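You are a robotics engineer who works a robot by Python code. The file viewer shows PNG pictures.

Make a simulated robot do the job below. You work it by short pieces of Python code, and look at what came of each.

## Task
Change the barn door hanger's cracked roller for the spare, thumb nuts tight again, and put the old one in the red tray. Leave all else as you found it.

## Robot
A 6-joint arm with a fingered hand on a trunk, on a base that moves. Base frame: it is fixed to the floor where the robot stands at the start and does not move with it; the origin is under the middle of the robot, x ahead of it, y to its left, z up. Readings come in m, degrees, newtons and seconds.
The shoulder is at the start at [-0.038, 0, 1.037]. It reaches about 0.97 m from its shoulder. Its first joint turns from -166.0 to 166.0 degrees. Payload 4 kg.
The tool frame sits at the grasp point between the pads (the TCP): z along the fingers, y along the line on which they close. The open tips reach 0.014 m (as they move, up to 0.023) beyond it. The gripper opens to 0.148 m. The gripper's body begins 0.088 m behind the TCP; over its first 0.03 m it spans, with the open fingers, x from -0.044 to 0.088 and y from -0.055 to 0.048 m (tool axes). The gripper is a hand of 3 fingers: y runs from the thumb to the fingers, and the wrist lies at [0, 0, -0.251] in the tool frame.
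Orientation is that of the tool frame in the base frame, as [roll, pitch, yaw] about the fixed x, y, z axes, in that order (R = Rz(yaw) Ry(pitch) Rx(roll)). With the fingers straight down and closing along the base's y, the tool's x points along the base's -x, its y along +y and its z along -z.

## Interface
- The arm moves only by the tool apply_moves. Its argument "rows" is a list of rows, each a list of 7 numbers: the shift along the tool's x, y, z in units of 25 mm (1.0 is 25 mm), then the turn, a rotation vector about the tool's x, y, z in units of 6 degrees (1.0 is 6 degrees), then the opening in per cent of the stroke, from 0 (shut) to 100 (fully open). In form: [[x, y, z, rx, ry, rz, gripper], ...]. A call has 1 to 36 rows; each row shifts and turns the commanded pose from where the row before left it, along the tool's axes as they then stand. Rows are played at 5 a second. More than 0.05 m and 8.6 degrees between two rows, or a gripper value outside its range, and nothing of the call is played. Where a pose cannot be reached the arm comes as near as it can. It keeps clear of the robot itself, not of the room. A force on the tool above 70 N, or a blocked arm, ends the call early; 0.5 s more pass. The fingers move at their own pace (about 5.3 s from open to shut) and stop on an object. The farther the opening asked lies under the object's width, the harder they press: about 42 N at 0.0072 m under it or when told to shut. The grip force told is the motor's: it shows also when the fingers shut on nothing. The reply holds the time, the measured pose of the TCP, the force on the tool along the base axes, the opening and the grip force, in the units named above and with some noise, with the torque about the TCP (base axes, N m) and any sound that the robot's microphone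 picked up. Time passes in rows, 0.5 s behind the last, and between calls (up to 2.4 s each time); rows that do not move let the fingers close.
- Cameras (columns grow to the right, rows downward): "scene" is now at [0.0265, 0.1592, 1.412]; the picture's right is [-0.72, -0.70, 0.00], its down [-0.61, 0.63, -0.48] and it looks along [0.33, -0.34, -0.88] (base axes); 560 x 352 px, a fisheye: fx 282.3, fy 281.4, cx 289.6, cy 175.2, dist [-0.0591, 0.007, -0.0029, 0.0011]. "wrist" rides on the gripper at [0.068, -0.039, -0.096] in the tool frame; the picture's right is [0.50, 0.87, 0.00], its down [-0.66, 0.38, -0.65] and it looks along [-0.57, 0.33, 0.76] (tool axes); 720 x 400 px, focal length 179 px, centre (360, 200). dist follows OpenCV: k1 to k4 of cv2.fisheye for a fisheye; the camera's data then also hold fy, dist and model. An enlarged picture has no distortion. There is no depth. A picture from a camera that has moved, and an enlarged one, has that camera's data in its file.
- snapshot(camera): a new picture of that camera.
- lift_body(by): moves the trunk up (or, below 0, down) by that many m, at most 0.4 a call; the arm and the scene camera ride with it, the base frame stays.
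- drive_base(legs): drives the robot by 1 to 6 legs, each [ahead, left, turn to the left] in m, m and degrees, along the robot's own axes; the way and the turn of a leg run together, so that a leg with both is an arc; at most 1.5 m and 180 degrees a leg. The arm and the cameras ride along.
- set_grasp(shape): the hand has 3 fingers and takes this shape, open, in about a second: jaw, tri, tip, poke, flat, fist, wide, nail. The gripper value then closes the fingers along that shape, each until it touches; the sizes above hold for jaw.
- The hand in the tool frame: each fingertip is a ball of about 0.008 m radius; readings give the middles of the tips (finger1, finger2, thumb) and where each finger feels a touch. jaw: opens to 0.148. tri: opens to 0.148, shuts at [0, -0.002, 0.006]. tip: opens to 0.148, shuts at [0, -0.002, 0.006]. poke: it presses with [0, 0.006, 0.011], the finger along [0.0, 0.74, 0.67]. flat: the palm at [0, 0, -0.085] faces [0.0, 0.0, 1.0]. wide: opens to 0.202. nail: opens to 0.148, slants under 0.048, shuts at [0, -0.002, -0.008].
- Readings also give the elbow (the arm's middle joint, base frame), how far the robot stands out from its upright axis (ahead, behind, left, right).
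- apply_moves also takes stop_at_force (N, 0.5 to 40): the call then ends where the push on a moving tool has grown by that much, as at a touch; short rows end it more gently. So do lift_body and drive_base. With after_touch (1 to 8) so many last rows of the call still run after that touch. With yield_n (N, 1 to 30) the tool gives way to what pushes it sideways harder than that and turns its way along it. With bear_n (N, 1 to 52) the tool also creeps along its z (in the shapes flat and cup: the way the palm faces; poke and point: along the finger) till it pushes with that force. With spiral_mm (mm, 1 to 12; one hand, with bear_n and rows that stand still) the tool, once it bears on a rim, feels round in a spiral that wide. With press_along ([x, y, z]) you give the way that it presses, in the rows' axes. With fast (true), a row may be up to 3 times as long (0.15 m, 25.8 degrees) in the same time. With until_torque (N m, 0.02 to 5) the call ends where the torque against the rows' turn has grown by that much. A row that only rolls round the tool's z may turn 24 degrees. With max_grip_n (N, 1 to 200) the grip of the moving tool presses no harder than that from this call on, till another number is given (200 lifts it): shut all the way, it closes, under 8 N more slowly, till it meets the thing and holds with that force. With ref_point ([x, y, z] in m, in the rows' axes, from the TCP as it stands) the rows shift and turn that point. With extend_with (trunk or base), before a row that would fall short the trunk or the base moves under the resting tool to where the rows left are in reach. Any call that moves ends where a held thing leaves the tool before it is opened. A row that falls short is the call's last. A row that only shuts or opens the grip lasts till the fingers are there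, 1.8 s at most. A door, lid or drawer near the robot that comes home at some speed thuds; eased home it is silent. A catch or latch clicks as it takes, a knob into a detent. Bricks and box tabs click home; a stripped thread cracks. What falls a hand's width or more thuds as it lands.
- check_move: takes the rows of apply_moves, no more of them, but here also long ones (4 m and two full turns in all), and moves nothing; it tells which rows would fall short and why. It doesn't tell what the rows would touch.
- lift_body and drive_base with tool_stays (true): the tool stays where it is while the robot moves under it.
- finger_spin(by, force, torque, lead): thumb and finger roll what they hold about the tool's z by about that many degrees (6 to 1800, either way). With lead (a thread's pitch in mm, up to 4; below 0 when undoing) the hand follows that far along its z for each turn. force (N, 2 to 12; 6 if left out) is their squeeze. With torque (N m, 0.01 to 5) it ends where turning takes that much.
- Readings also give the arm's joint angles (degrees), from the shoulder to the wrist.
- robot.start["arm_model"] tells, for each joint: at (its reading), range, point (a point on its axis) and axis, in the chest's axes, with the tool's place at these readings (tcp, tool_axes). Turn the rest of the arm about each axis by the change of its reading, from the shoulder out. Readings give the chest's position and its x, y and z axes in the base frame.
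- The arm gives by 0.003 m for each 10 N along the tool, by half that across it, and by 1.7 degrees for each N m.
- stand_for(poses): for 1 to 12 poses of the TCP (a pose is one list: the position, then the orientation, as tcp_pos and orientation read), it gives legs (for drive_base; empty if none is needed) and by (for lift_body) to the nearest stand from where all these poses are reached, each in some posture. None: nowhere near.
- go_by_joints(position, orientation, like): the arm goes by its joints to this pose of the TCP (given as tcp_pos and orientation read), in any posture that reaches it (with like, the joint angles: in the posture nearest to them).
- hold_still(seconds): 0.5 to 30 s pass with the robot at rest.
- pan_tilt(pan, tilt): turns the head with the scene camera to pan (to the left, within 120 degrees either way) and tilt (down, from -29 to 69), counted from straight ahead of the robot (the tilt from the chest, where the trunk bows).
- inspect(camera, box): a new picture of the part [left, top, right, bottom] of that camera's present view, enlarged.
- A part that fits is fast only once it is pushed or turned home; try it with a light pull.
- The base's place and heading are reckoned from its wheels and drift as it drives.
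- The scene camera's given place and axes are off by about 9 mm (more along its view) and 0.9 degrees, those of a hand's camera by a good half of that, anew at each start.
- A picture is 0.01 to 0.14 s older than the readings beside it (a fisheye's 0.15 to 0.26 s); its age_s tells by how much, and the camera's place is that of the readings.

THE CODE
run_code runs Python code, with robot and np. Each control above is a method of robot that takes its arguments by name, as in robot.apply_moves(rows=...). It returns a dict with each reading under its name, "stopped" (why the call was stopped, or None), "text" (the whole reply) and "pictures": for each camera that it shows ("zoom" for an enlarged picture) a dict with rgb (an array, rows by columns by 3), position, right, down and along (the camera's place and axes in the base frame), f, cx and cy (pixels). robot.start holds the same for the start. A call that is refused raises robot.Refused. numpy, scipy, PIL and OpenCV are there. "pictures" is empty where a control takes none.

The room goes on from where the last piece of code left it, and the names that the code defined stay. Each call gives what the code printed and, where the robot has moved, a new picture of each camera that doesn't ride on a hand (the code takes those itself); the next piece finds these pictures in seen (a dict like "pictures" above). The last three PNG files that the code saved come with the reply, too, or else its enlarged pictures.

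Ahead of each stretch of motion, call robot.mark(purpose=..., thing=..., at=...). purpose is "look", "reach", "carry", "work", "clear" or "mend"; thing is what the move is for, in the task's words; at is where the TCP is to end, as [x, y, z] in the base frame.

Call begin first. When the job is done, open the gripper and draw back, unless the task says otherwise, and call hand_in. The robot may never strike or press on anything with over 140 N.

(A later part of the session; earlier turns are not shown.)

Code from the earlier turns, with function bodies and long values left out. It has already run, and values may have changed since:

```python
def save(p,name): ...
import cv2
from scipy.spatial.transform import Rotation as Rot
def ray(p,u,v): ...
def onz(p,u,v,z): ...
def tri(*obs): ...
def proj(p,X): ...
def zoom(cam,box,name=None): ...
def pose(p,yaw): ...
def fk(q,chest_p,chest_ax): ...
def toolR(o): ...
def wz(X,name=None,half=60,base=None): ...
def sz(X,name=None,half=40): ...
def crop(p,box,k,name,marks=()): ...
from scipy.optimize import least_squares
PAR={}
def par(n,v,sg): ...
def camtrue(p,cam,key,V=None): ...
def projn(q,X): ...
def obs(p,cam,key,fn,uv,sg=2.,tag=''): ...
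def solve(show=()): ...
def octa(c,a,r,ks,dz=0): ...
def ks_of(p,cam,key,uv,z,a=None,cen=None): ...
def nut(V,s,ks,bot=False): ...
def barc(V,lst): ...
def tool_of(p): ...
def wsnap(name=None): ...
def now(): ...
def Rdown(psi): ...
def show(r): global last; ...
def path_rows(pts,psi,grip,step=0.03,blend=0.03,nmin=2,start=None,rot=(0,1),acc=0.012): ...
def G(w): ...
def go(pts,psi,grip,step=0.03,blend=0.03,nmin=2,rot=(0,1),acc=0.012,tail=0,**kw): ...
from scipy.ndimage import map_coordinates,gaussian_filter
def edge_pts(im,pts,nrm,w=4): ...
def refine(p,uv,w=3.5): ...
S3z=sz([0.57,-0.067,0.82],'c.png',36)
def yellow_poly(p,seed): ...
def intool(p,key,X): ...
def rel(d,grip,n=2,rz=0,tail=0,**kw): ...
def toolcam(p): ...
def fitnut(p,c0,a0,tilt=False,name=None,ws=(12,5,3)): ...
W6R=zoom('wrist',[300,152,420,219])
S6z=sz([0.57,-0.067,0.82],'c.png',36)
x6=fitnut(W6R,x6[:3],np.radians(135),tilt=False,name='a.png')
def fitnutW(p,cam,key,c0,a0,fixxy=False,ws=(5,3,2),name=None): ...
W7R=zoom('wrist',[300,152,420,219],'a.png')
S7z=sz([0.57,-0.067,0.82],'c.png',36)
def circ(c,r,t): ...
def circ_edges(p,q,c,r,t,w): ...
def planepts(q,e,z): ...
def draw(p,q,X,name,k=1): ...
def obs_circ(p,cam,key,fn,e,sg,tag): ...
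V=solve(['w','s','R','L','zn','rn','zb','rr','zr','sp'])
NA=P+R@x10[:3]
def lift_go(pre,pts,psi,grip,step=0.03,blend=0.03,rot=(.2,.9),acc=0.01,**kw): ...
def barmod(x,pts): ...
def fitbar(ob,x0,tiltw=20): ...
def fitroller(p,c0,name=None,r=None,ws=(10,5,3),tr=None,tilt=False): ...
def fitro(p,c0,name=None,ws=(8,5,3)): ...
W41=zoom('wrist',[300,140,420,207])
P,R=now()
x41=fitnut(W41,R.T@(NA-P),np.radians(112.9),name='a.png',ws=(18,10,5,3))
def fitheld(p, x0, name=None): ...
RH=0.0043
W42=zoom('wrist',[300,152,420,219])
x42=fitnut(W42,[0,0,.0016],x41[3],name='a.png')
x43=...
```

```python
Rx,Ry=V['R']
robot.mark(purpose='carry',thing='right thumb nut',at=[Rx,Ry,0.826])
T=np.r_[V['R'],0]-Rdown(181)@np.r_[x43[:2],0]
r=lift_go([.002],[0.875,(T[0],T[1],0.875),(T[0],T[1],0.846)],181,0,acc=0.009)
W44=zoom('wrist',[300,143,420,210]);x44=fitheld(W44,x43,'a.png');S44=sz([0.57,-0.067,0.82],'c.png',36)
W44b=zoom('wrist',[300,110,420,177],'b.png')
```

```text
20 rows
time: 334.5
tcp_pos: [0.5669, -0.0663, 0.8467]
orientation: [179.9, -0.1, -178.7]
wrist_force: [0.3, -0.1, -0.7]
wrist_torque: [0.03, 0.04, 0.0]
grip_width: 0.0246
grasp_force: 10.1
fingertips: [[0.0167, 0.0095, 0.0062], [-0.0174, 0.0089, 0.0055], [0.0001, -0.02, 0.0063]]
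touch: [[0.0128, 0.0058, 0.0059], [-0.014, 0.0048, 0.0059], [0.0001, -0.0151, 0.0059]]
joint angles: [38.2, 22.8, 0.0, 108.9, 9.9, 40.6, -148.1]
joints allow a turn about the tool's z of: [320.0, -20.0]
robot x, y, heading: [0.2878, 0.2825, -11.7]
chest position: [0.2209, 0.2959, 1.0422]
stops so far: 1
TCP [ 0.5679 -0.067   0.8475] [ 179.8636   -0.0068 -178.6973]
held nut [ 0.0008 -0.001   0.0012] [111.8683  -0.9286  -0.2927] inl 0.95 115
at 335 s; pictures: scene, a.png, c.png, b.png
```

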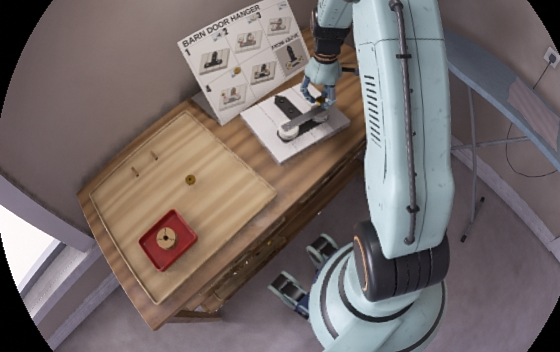

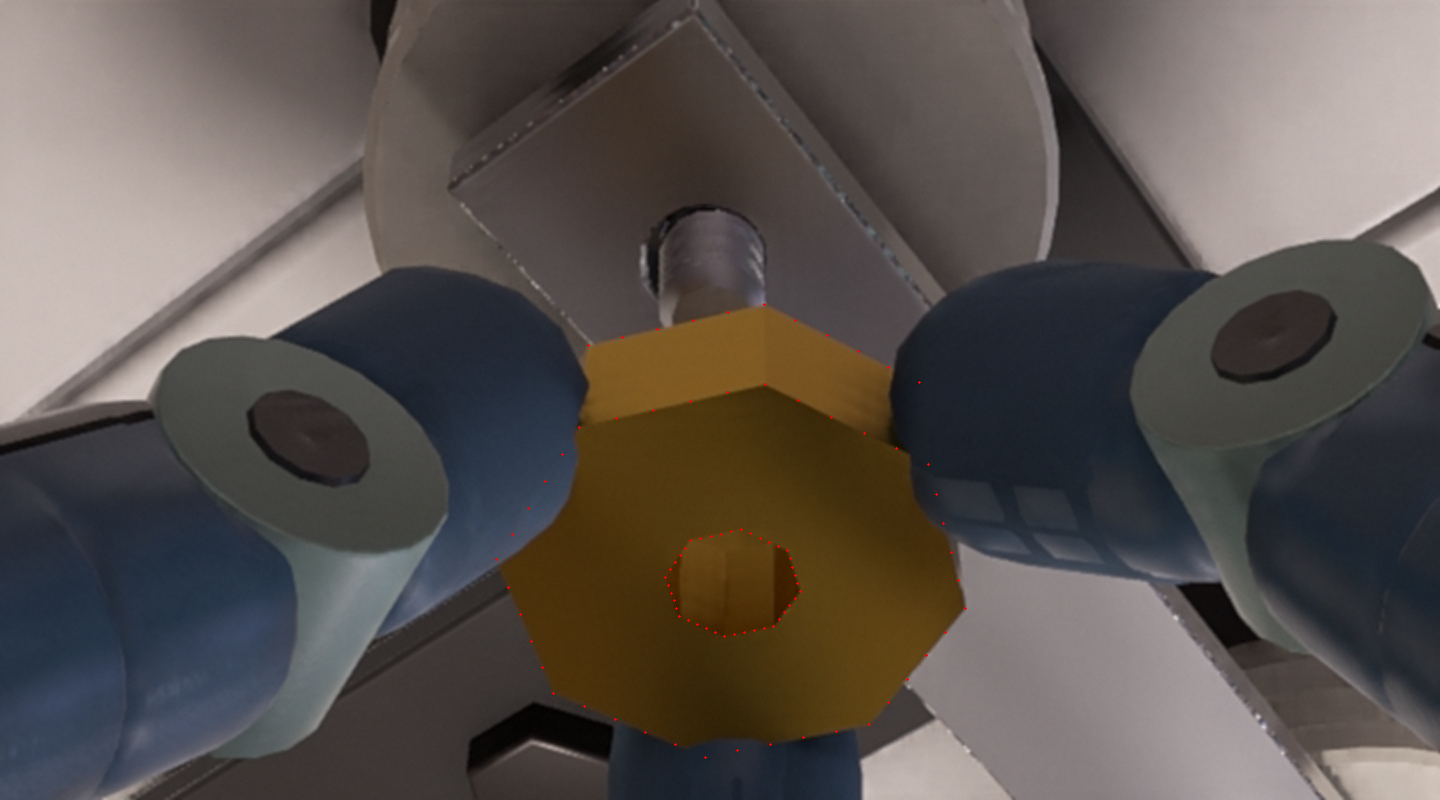

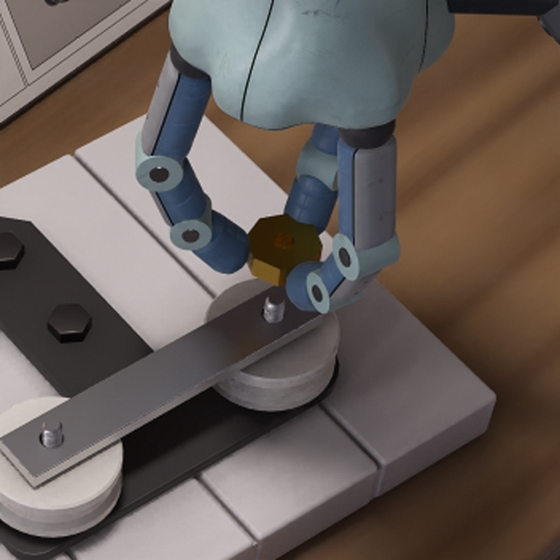

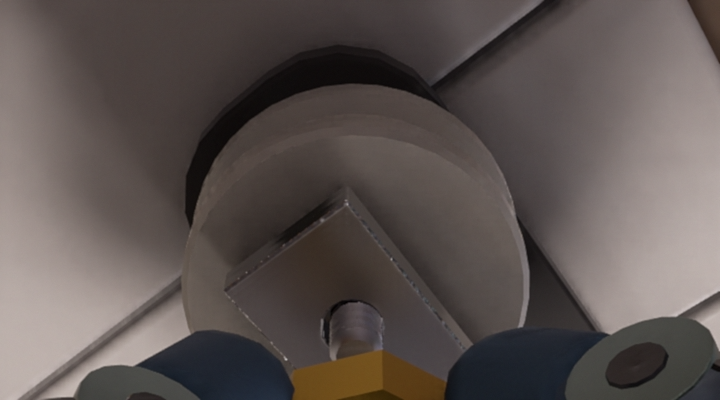

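```python
def stud_offset(Wp,uv_stud,zs,xh,Sp,studxy):
    # lateral offsets seen by the wrist camera and by the scene camera; the pose reading gives the height
    P,R=tool_of(Wp);q=toolcam(Wp);o,d=ray(q,*uv_stud)
    nb=xh[:3];qs=camtrue(Sp,'s','s1');xs=fitnutW(Sp,'s','s1',P+R@nb,np.arctan2(R[1,0],R[0,0])-xh[3],False,ws=(4,3,2)) 
    uvn=projn(qs,xs[:3])[0]
    def f(p):
        s=R.T@(np.r_[studxy,zs]-p)
        return np.r_[(projn(q,s)[0]-uv_stud)/[1,2],(projn(qs,p+R@nb)[0]-uvn-SOFF)/.8,(p-P)/.001]
    rr=least_squares(f,P,x_scale=.001);p=rr.x
    s=R.T@(np.r_[studxy,.8137]-p);print('TCP',p,'reading',P,'res',rr.fun.round(1),'nut px',uvn);print('stud top in tool',s);return s
qs=camtrue(S3z,'s','s1');xs=fitnutW(S3z,'s','s1',np.r_[V['R'],V['zn']],V['aR'][0],True);SOFF=projn(qs,xs[:3])[0]-projn(qs,np.r_[V['R'],V['zn']])[0];print(SOFF)
s44=stud_offset(W44,np.array([356,128.]),.805,x44,S44,V['R'])
P,R=now();print(R.T@(np.r_[V['R'],.8137]-P))
cRr=fitroller(W44b,R.T@(np.r_[V['R'],.7963]-P),'b.png',r=.0279,tr=np.r_[np.arange(-130,-95,2.),np.arange(35,70,2.)],ws=(9,5,3))
crop(W44,[300,80,420,180],8,'a.png');crop(S44,[230,200,340,340],6,'c.png');
```

```text
nut top [ 0.5677 -0.0687  0.8194] -21.5 cost 0.34
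[ 0.1651 -0.2814]
nut top [ 0.5707 -0.0758  0.8383] -293.8 cost 14.59
TCP [ 0.5677 -0.0669  0.8482] reading [ 0.5679 -0.067   0.8475] res [ 0.5 -1.   0.8  1.2 -0.2  0.1  0.8] nut px [283.9837 241.9406]
stud top in tool [-0.     -0.0019  0.0345]
[ 0.0001 -0.0017  0.0338]
roller top in tool [ 0.0001 -0.0021  0.0506] inliers 0.95
at 335 s; pictures: b.png, a.png, c.png
```

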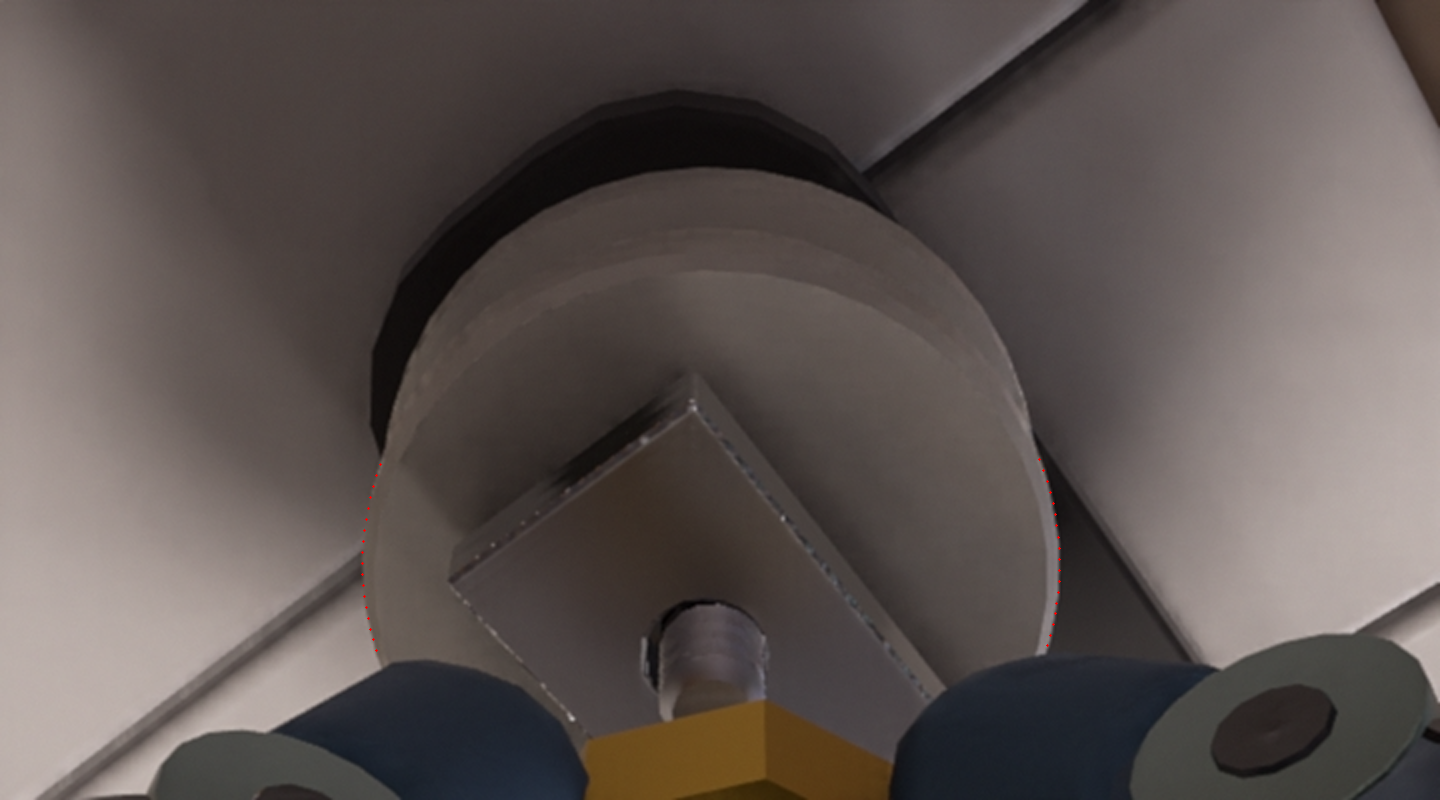

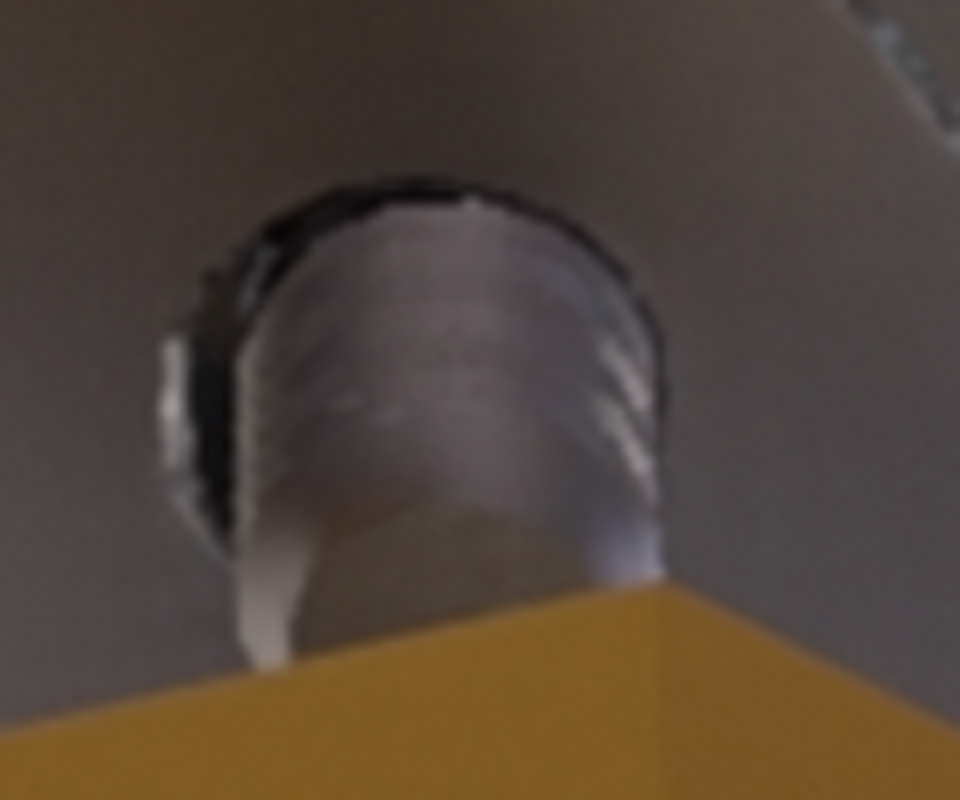

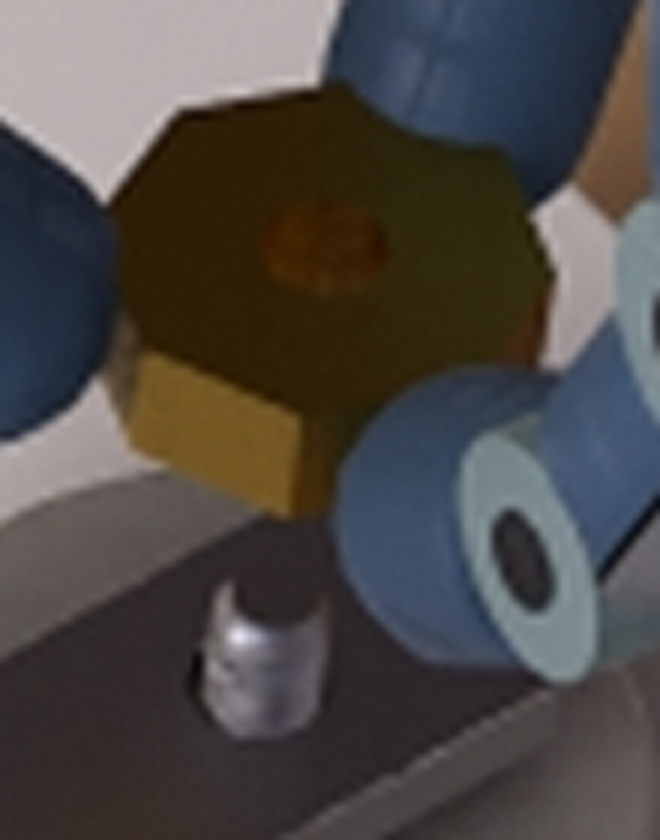

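```python
def check_stud(xy,xh,name='b.png'):
    p=zoom('wrist',[295,128,425,200]);P,R=tool_of(p)
    c=fitroller(p,R.T@(np.r_[xy,.7963]-P),name,r=.0279,tr=np.r_[np.arange(-126,-95,2.),np.arange(35,66,2.)],ws=(12,5,3))
    c=c+R.T@np.array([0,0,.8137-.7963]);nb=xh[:3]+Rot.from_rotvec([xh[4],xh[5],0]).apply([0,0,.014])
    print('stud top',c,'by pose',R.T@(np.r_[xy,.8137]-P),'nut bottom',nb);return c-nb
r=rel([-0.0008,-0.0011,0.016],0,n=4)
d=check_stud(V['R'],x44);print(d)
if np.linalg.norm(d[:2])<.0012:
    rows=[[float(d[0]/.025),float(d[1]/.025),.001/.025,0,0,0,0]]+[[0,0,.001/.025,0,0,0,0]]*9
    r=robot.apply_moves(rows=rows,stop_at_force=2.5);show(r)
    W45=zoom('wrist',[300,143,420,210]);x45=fitheld(W45,x44,'a.png');d=check_stud(V['R'],x45);print(d)
S45=sz([0.57,-0.067,0.82],'c.png',36)
```

```text
time: 335.6
tcp_pos: [0.566, -0.0664, 0.8296]
orientation: [179.9, -0.2, -178.9]
wrist_force: [-0.3, 0.0, 0.2]
wrist_torque: [0.01, -0.01, -0.03]
grip_width: 0.0246
grasp_force: 9.9
fingertips: [[0.0167, 0.0095, 0.0062], [-0.0174, 0.0089, 0.0055], [0.0001, -0.02, 0.0063]]
touch: [[0.0135, 0.0052, 0.0055], [-0.0131, 0.0051, 0.0062], [0.0005, -0.0154, 0.0065]]
joint angles: [37.8, 24.6, 0.0, 109.2, 10.3, 38.5, -148.2]
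joints allow a turn about the tool's z of: [320.0, -20.0]
robot x, y, heading: [0.2878, 0.2825, -11.7]
chest position: [0.221, 0.2958, 1.0422]
stops so far: 1
TCP [ 0.5689 -0.0659  0.8294] [ 179.906    -0.1676 -178.7347]
roller top in tool [ 0.0013 -0.0027  0.0334] inliers 0.88
stud top [ 0.0014 -0.0027  0.016 ] by pose [ 0.0012 -0.0028  0.0157] nut bottom [ 0.0007 -0.0008  0.0152]
[ 0.0006 -0.0019  0.0007]
at 336 s; pictures: scene, b.png, c.png
```

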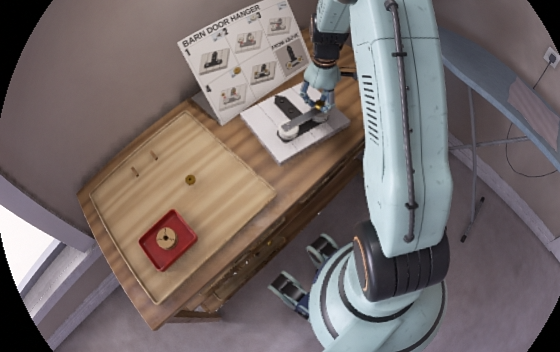

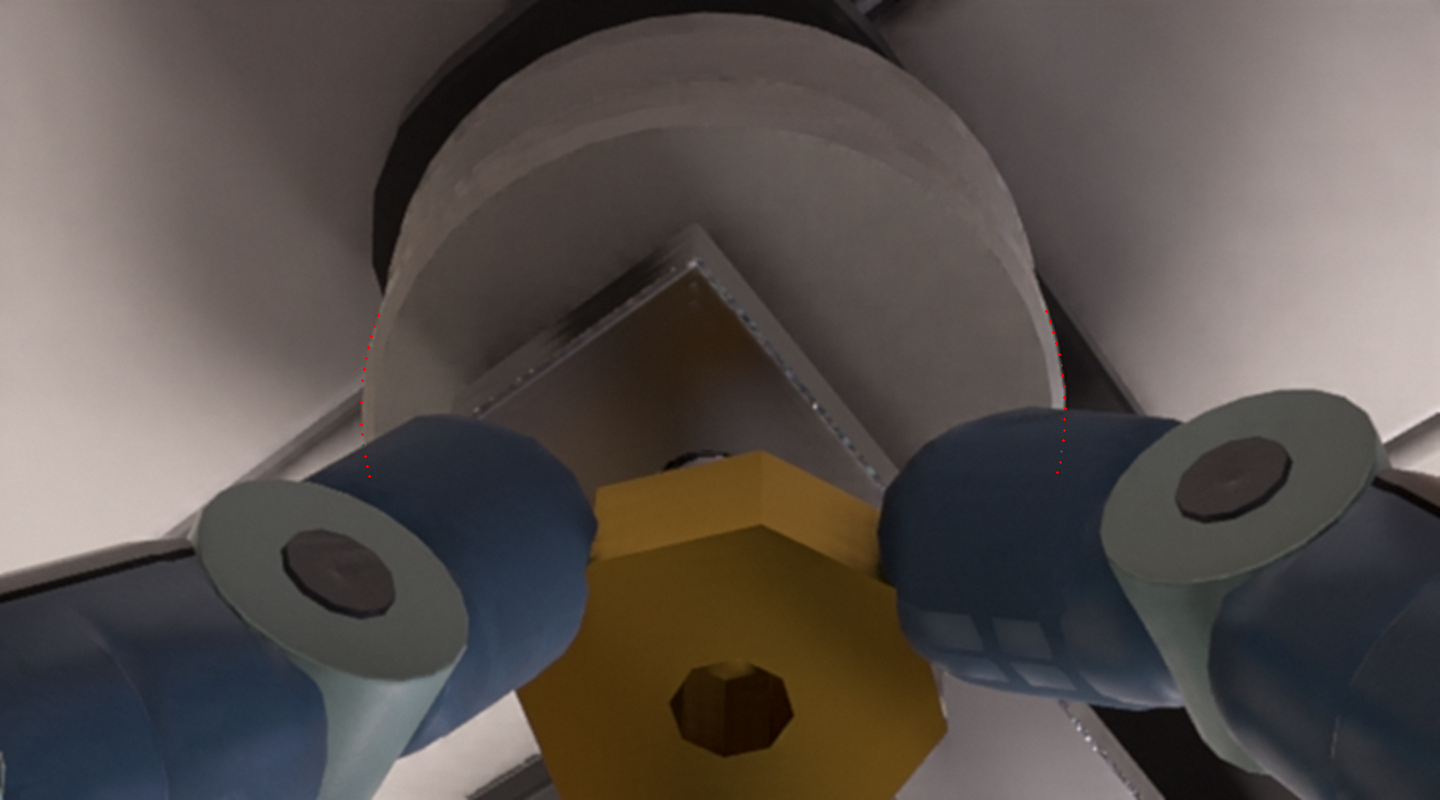

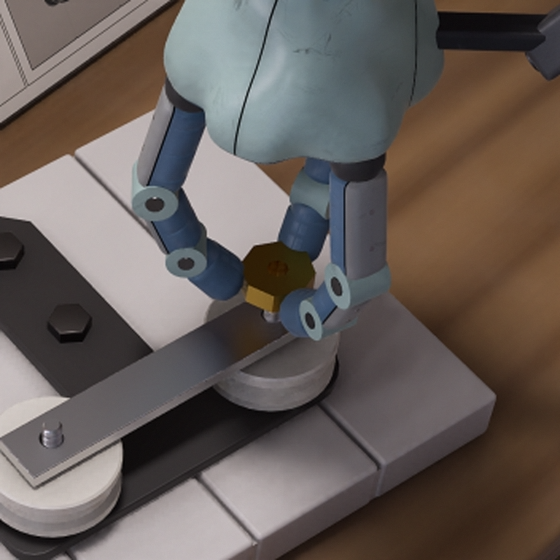

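```python
_,R44=tool_of(W44b);P44=np.array([0.5677,-0.0669,0.8482])
o,dd=ray(toolcam(W44b),346.5,203.5);o=P44+R44@o;dd=R44@dd;CW=o+dd*(.805-o[2])/dd[2];print(CW)
def locate(Wp,feats,xh,Sp,uvn,studxy):
    P,R=tool_of(Wp);q=toolcam(Wp);qs=camtrue(Sp,'s','s1')
    def f(p): return np.r_[np.concatenate([(projn(q,R.T@(X-p))[0]-uv)/1. for X,uv in feats]),(projn(qs,p+R@xh[:3])[0]-uvn-SOFF)/.8,(p-P)/.0012]
    rr=least_squares(f,P,x_scale=.001);p=rr.x;s=R.T@(np.r_[studxy,.8137]-p);nb=xh[:3]+Rot.from_rotvec([xh[4],xh[5],0]).apply([0,0,.014])
    print('TCP',p,'reading',P,'res',rr.fun.round(1));print('stud - nut bottom',s-nb);return s-nb
W45=zoom('wrist',[295,128,425,200])
P,R=now();xs=fitnutW(S45,'s','s1',P+R@x44[:3],np.arctan2(R[1,0],R[0,0])-x44[3],False,ws=(4,3,2));uvn=projn(camtrue(S45,'s','s1'),xs[:3])[0];print(uvn)
d=locate(W45,[(CW,(347.5,132))],x44,S45,uvn,V['R'])
crop(S45,[230,220,340,340],6,'c.png');crop(W45,[310,100,400,250],6,'a.png');
```

```text
[ 0.5519 -0.0801  0.805 ]
nut top [ 0.5652 -0.0616  0.8379] -288.9 cost 12.1
[278.3577 271.348 ]
TCP [ 0.5685 -0.0666  0.8321] reading [ 0.5689 -0.0659  0.8294] res [ 0.3 -0.  -0.1  0.9 -0.3 -0.6  2.2]
stud - nut bottom [ 0.     -0.0014  0.0031]
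at 336 s; pictures: c.png, a.png
```

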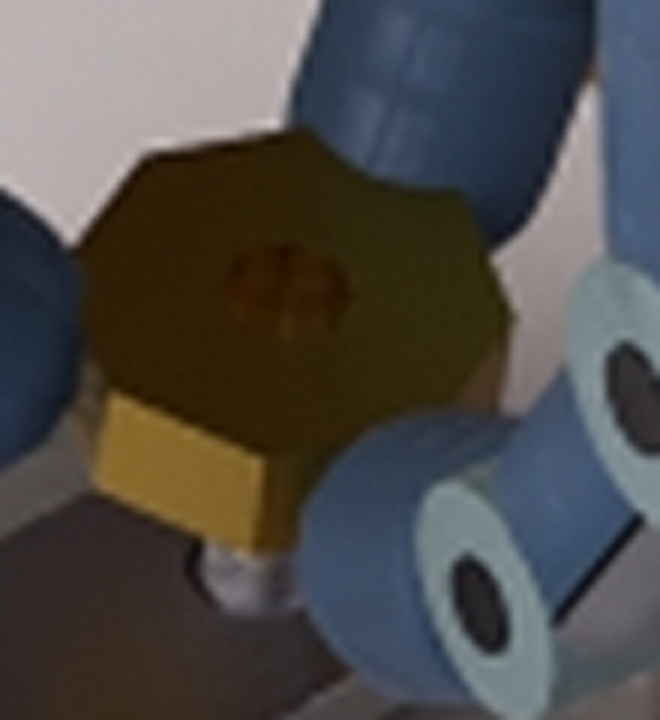

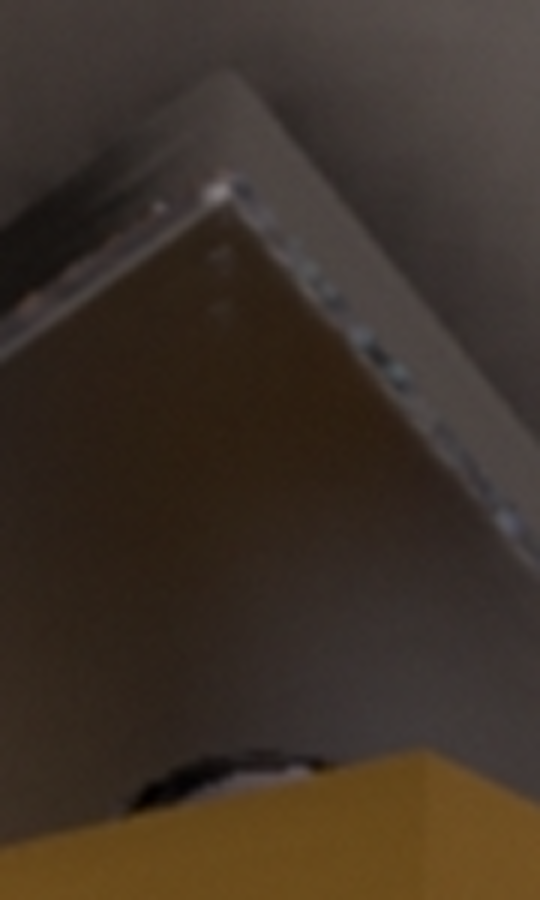

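```python
d44=locate(W44,[(np.r_[V['R'],.805],(356,129)),(np.r_[V['R'],.8137],(356,160))],x44,S44,np.array([284.2,241]),V['R'])
d=locate(W45,[(CW,(347.3,131.5))],x44,S45,np.array([278,268.2]),V['R'])
# reference: the same nut, same yaw, while it still sat on this stud
x7=fitheld(W7R,[0,0,.001,np.radians(122),0,0])
d7=locate(W7R,[(barc(V,['Rnt'])[0],(361,22))],x7,S7z,np.array([279.5,275]),V['R'])
x6=fitnut(W6R,x6[:3],x6[3]);d6=locate(W6R,[(barc(V,['Rnt'])[0],(373,39))],x6,S6z,np.array([277.3,282]),V['R'])
crop(S7z,[230,220,340,340],6,'c.png');crop(S6z,[230,220,340,340],6,'b.png');
```

```text
TCP [ 0.5672 -0.0671  0.8482] reading [ 0.5679 -0.067   0.8475] res [ 0.4  0.1  0.6 -1.4  2.2  2.6 -0.5 -0.1  0.6]
stud - nut bottom [-0.0012 -0.0009  0.0192]
TCP [ 0.5683 -0.0667  0.833 ] reading [ 0.5689 -0.0659  0.8294] res [ 0.9 -0.9  1.5  2.6 -0.5 -0.7  3. ]
stud - nut bottom [-0.0002 -0.0012  0.0041]
held nut [0.0002 0.0001 0.0006] [121.6814  -0.4813  -0.4028] inl 0.99 121
TCP [ 0.5673 -0.0689  0.8284] reading [ 0.5672 -0.0686  0.8279] res [ 0.3 -0.5  1.1  1.1  0.2 -0.2  0.4]
stud - nut bottom [-0.0007 -0.      0.0002]
nut top in tool [ 0.0006  0.0012 -0.0008] ang [121.083    0.      -0.0001] rms 0.47
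TCP [ 0.5684 -0.07    0.8231] reading [ 0.5672 -0.0703  0.8225] res [ 0.1 -0.1  0.5  0.5  1.   0.3  0.5]
stud - nut bottom [-0.      0.0001 -0.0038]
at 336 s; pictures: c.png, b.png
```

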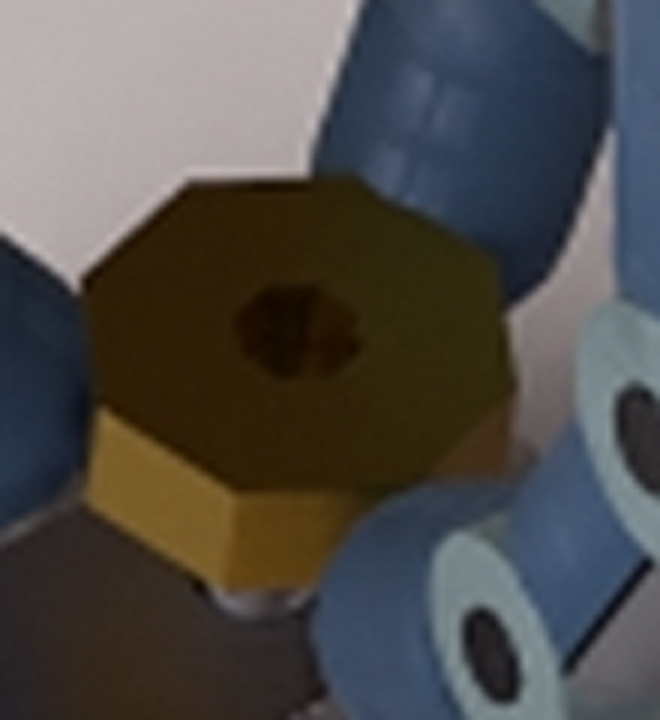

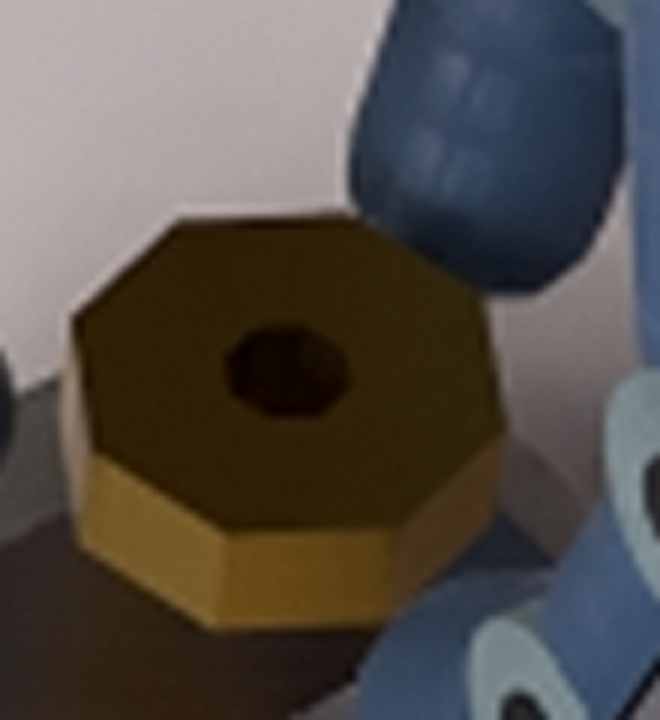

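```python
rows=[[-.0005/.025,-.0011/.025,.001/.025,0,0,0,0]]+[[0,0,.001/.025,0,0,0,0]]*9
r=robot.apply_moves(rows=rows,stop_at_force=2.5);show(r)
W46=zoom('wrist',[300,143,420,210]);x46=fitheld(W46,x44,'a.png')
S46=sz([0.57,-0.067,0.82],None,36);crop(S46,[230,220,340,340],6,'c.png');
```

```text
time: 337.1
tcp_pos: [0.5684, -0.0674, 0.8273]
orientation: [-180.0, -0.2, -178.9]
wrist_force: [0.9, -1.2, 0.2]
wrist_torque: [0.0, 0.02, 0.02]
grip_width: 0.0262
grasp_force: 10.7
fingertips: [[0.0167, 0.0095, 0.0062], [-0.0183, 0.0089, 0.0044], [0.0002, -0.0195, 0.0044]]
touch: [[0.0132, 0.0058, 0.0064], [-0.0132, 0.0051, 0.0045], [0.0, -0.0152, 0.0052]]
joint angles: [37.8, 24.9, 0.0, 109.0, 10.3, 38.3, -148.2]
joints allow a turn about the tool's z of: [320.0, -20.0]
robot x, y, heading: [0.2878, 0.2825, -11.7]
chest position: [0.2209, 0.2959, 1.0422]
stops so far: 1
stopped in row 5: the force on the tool changed by as much as was asked; the commanded pose now lies on the row's line, as far along as the tool got
TCP [ 0.569  -0.0676  0.8279] [ 179.9195   -0.2039 -178.7986]
held nut [ 0.0009 -0.0011  0.0008] [112.8176  -0.3056  -0.5852] inl 1.0 115
at 337 s; pictures: scene, a.png, c.png
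```

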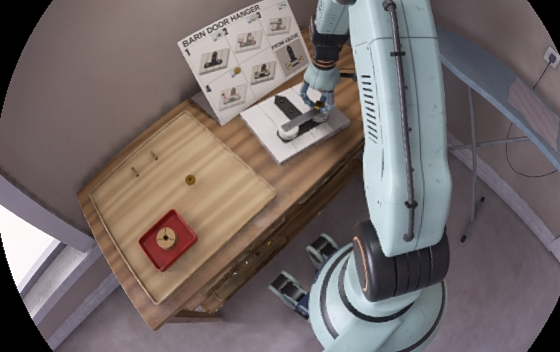

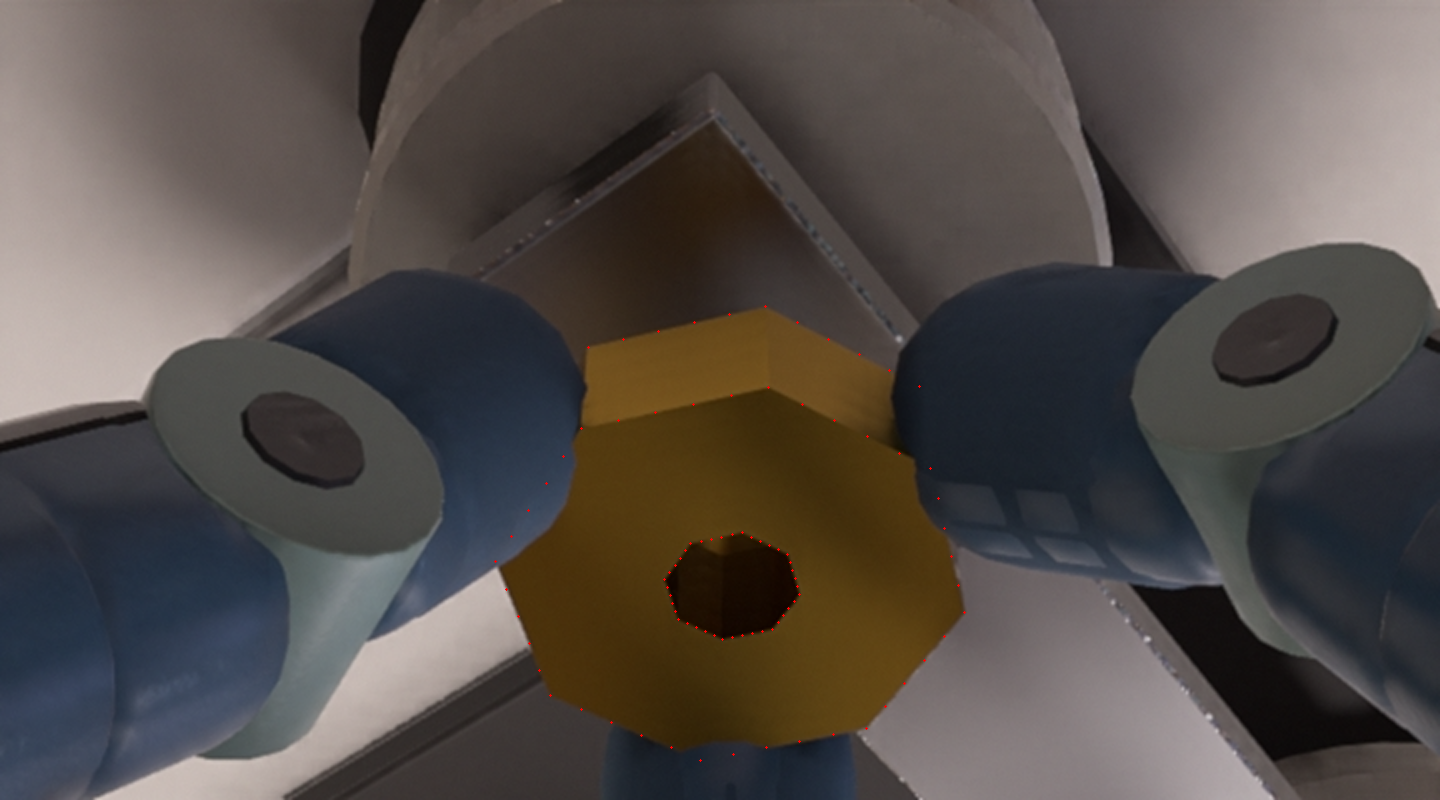

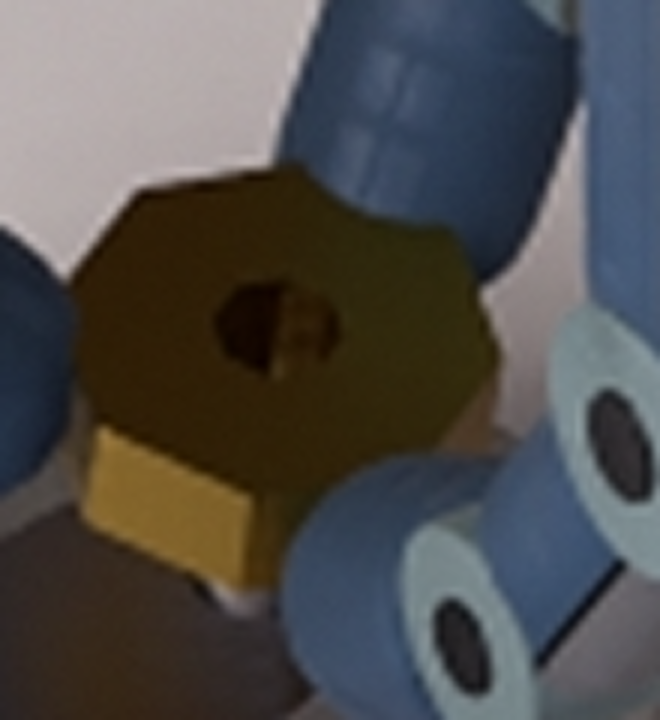

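```python
d=locate(W46,[(CW,(357,58))],x46,S46,np.array([230+278/6,220+327/6]),V['R'])
d7=locate(W7R,[(barc(V,['Rnt'])[0],(361,22))],x7,S7z,np.array([230+298/6,220+331/6]),V['R'])
d6=locate(W6R,[(barc(V,['Rnt'])[0],(373,39))],x6,S6z,np.array([230+288/6,220+371/6]),V['R'])
for Sp in (S46,S7z,S6z,S3z): print(Sp['cx'],Sp['cy'],Sp['f'],((projn(camtrue(Sp,'s','s1'),[np.r_[V['R'],z] for z in(.8192,.824,.827)])-[230,220])*6).round(0).tolist())
```

```text
TCP [ 0.5698 -0.0674  0.8289] reading [ 0.569  -0.0676  0.8279] res [-0.1  0.3 -0.6 -0.3  0.7  0.2  0.8]
stud - nut bottom [ 0.0013 -0.0003  0.0004]
TCP [ 0.5673 -0.0689  0.8284] reading [ 0.5672 -0.0686  0.8279] res [ 0.3 -0.4  0.9  0.9  0.1 -0.2  0.4]
stud - nut bottom [-0.0007 -0.      0.0001]
TCP [ 0.5683 -0.0701  0.8233] reading [ 0.5672 -0.0703  0.8225] res [0.  0.  0.2 0.2 0.9 0.2 0.7]
stud - nut bottom [-0.0002  0.0001 -0.0036]
58.5 785.0 1957.4 [[280.0, 424.0], [287.0, 373.0], [292.0, 341.0]]
58.5 785.0 1957.4 [[280.0, 423.0], [287.0, 372.0], [292.0, 340.0]]
58.5 785.0 1957.4 [[280.0, 423.0], [287.0, 373.0], [292.0, 341.0]]
58.5 785.0 1957.4 [[280.0, 424.0], [287.0, 373.0], [292.0, 341.0]]
at 337 s; pictures: none, as the robot has not moved
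```

```python
rows=[[.0013/.025,-.0003/.025,-.0003/.025,0,0,0,0],[0]*7]+[[0,0,.001/.025,0,0,0,0]]*7
r=robot.apply_moves(rows=rows,stop_at_force=3.5);show(r)
W47=zoom('wrist',[300,143,420,210]);x47=fitheld(W47,x46,'a.png')
S47=sz([0.57,-0.067,0.82],None,36);crop(S47,[230,220,340,340],6,'c.png');
```

```text
time: 339.3
tcp_pos: [0.568, -0.0686, 0.8247]
orientation: [179.9, -0.1, -178.9]
wrist_force: [0.1, 0.2, 1.5]
wrist_torque: [-0.03, -0.04, -0.01]
grip_width: 0.0259
grasp_force: 10.0
fingertips: [[0.0167, 0.0095, 0.0062], [-0.0164, 0.0091, 0.0054], [0.0002, -0.0195, 0.0044]]
touch: [[0.0128, 0.0063, 0.0055], [-0.0127, 0.0051, 0.0063], [0.0005, -0.0152, 0.0052]]
joint angles: [38.0, 25.3, 0.0, 109.2, 10.5, 37.8, -148.6]
joints allow a turn about the tool's z of: [320.0, -20.0]
robot x, y, heading: [0.2878, 0.2825, -11.7]
chest position: [0.2209, 0.2959, 1.0421]
stops so far: 1
stopped in row 9: the force on the tool changed by as much as was asked; the commanded pose now lies on the row's line, as far along as the tool got
TCP [ 0.5681 -0.0686  0.8241] [ 179.8907   -0.0904 -178.6788]
held nut [ 0.0006 -0.0008  0.0009] [112.7398   0.0327  -0.2851] inl 1.0 112
at 339 s; pictures: scene, a.png, c.png
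```

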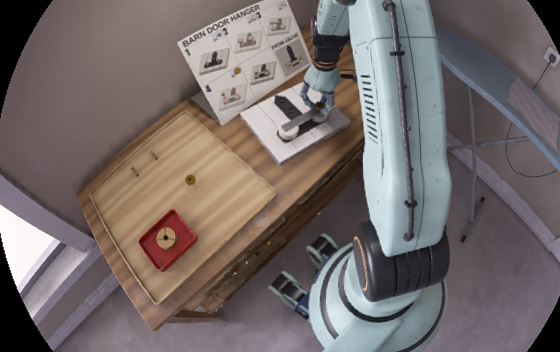

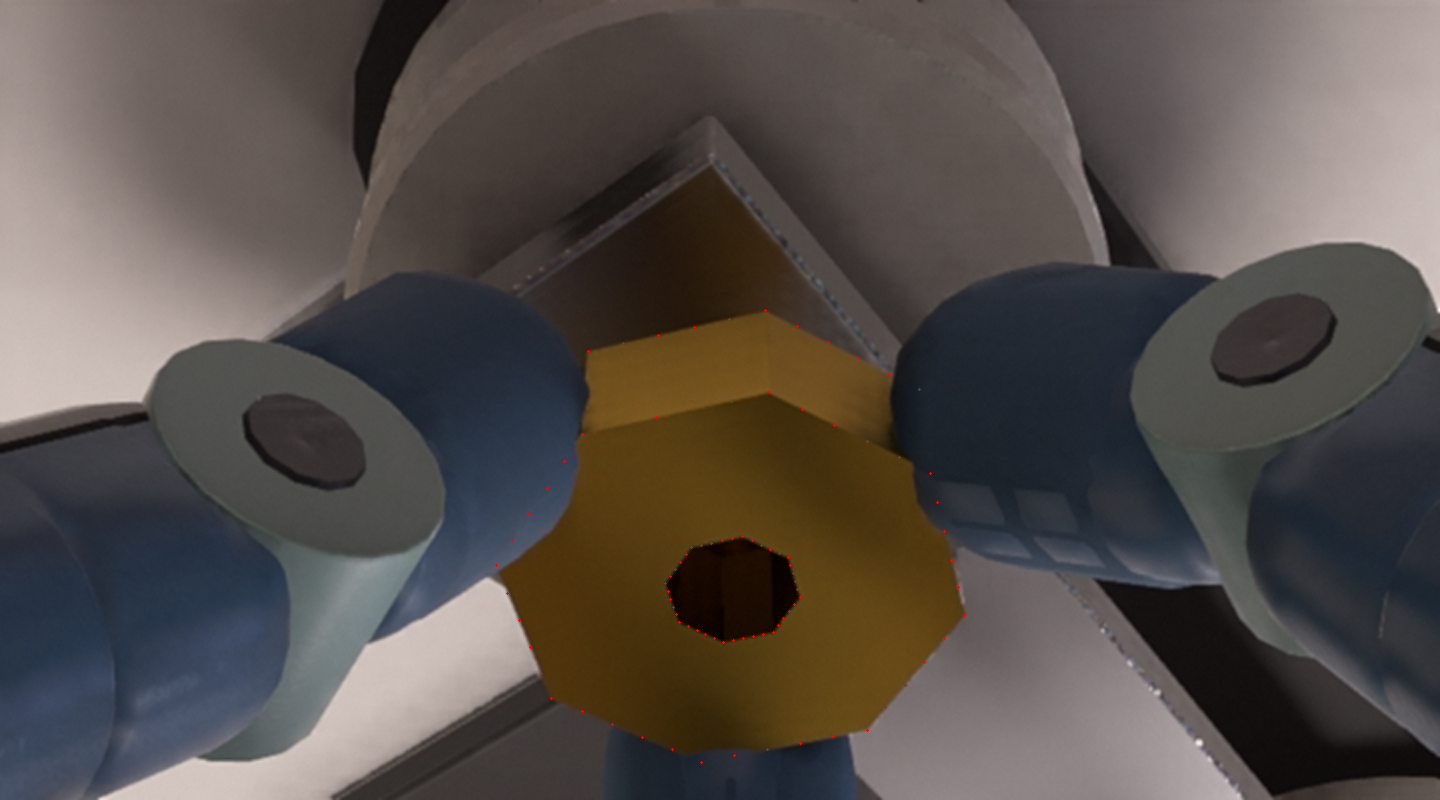

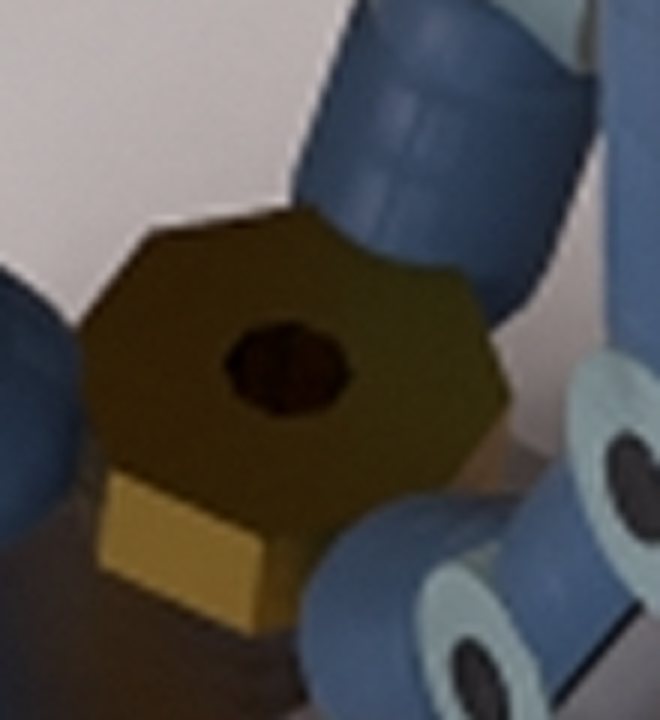

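```python
robot.mark(purpose='work',thing='right thumb nut',at=[Rx,Ry,0.8205])
r=robot.finger_spin(by=900,force=8,lead=1.25,torque=0.25);show(r)
W48=zoom('wrist',[300,152,420,219],'a.png')
S48=sz([0.57,-0.067,0.82],None,36);crop(S48,[230,220,340,340],6,'c.png');
```

```text
time: 381.8
tcp_pos: [0.5666, -0.0696, 0.8205]
orientation: [-179.8, 0.5, 0.8]
wrist_force: [-0.2, 0.0, 0.7]
mean force: [0.19, -0.36, 0.18]
wrist_torque: [-0.03, -0.03, 0.02]
grip_width: 0.0349
grasp_force: 0.0
fingertips: [[0.0217, 0.0126, 0.006], [-0.0217, 0.0126, 0.0061], [-0.0007, -0.0249, 0.0062]]
joint angles: [37.9, 26.0, 0.0, 108.8, 10.0, 37.8, 32.4]
robot x, y, heading: [0.2878, 0.2825, -11.7]
chest position: [0.221, 0.2959, 1.0422]
stops so far: 1
fingers rolled: 900.0
strokes: 6
TCP [ 0.5669 -0.0692  0.8189] [-179.8891    0.7364    0.7398]
at 382 s; pictures: scene, a.png, c.png
```

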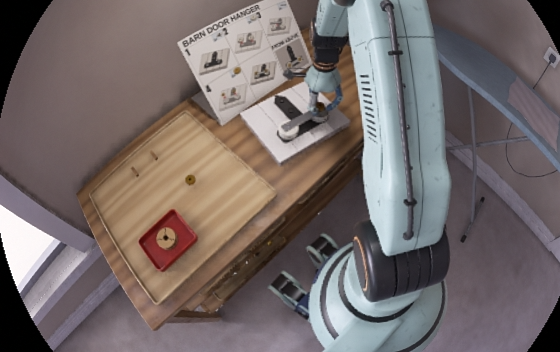

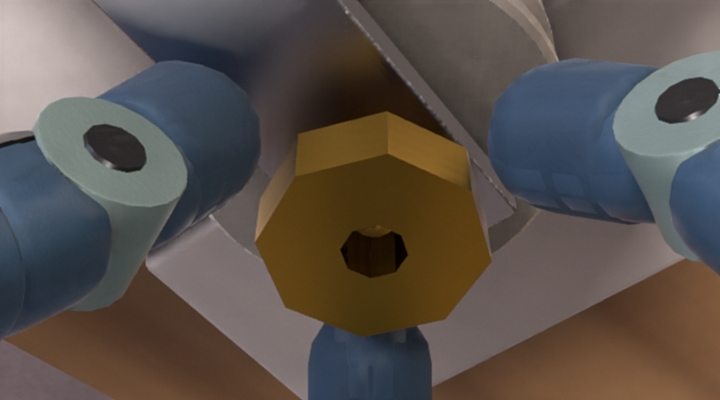

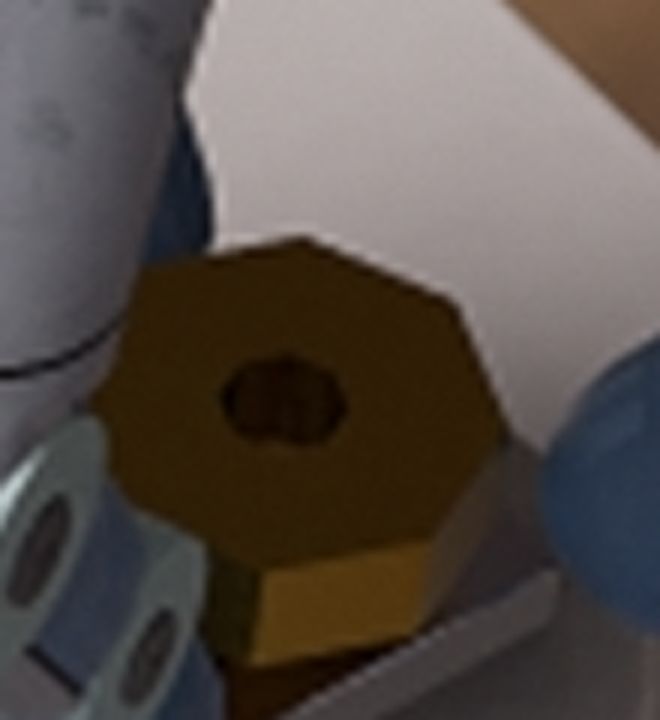

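```python
x48=fitheld(W48,[0,0,0,np.radians(112.5),0,0])
r=rel(x48[:3]-np.array([0.0003,0,0.002]),G(.0349),n=1)
r=robot.finger_spin(by=900,force=10,lead=1.25,torque=0.3);show(r)
W49=zoom('wrist',[300,152,420,219],'a.png')
S49=sz([0.57,-0.067,0.82],'b.png',36);crop(S49,[230,220,340,340],6,'c.png');
```

```text
held nut [ 0.0007  0.0002 -0.0007] [110.5536  -0.1278   0.5782] inl 0.99 141
time: 382.2
tcp_pos: [0.5664, -0.0684, 0.8242]
orientation: [-179.8, 0.5, 0.8]
wrist_force: [-0.2, 0.4, 0.0]
wrist_torque: [0.01, 0.0, -0.01]
grip_width: 0.0351
grasp_force: 0.0
fingertips: [[0.0217, 0.0126, 0.006], [-0.0217, 0.0126, 0.0061], [-0.0007, -0.0249, 0.0062]]
joint angles: [37.9, 25.6, 0.0, 109.0, 9.9, 38.1, 32.4]
joints allow a turn about the tool's z of: [140.0, -200.0]
robot x, y, heading: [0.2878, 0.2825, -11.7]
chest position: [0.2209, 0.296, 1.0422]
stops so far: 1
TCP [ 0.5678 -0.0683  0.8232] [-179.7673    0.6202    0.704 ]
time: 430.8
tcp_pos: [0.5664, -0.0675, 0.8195]
orientation: [-180.0, 0.5, -80.1]
wrist_force: [-0.5, -0.4, 0.8]
mean force: [-0.41, -0.09, 0.09]
wrist_torque: [0.01, 0.0, 0.01]
grip_width: 0.0349
grasp_force: 0.0
fingertips: [[0.0221, 0.0116, 0.0064], [-0.0217, 0.0146, 0.0056], [0.0001, -0.0259, 0.0061]]
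joint angles: [38.1, 26.0, 0.0, 109.2, 11.2, 37.5, 112.0]
robot x, y, heading: [0.2878, 0.2825, -11.7]
chest position: [0.221, 0.2959, 1.0422]
stops so far: 1
fingers rolled: 624.0
strokes: 7
stopped: the twist at the wrist rose to the torque asked for
TCP [ 0.5668 -0.0674  0.8188] [179.9474   0.6295 -80.1101]
at 431 s; pictures: scene, a.png, b.png, c.png
```

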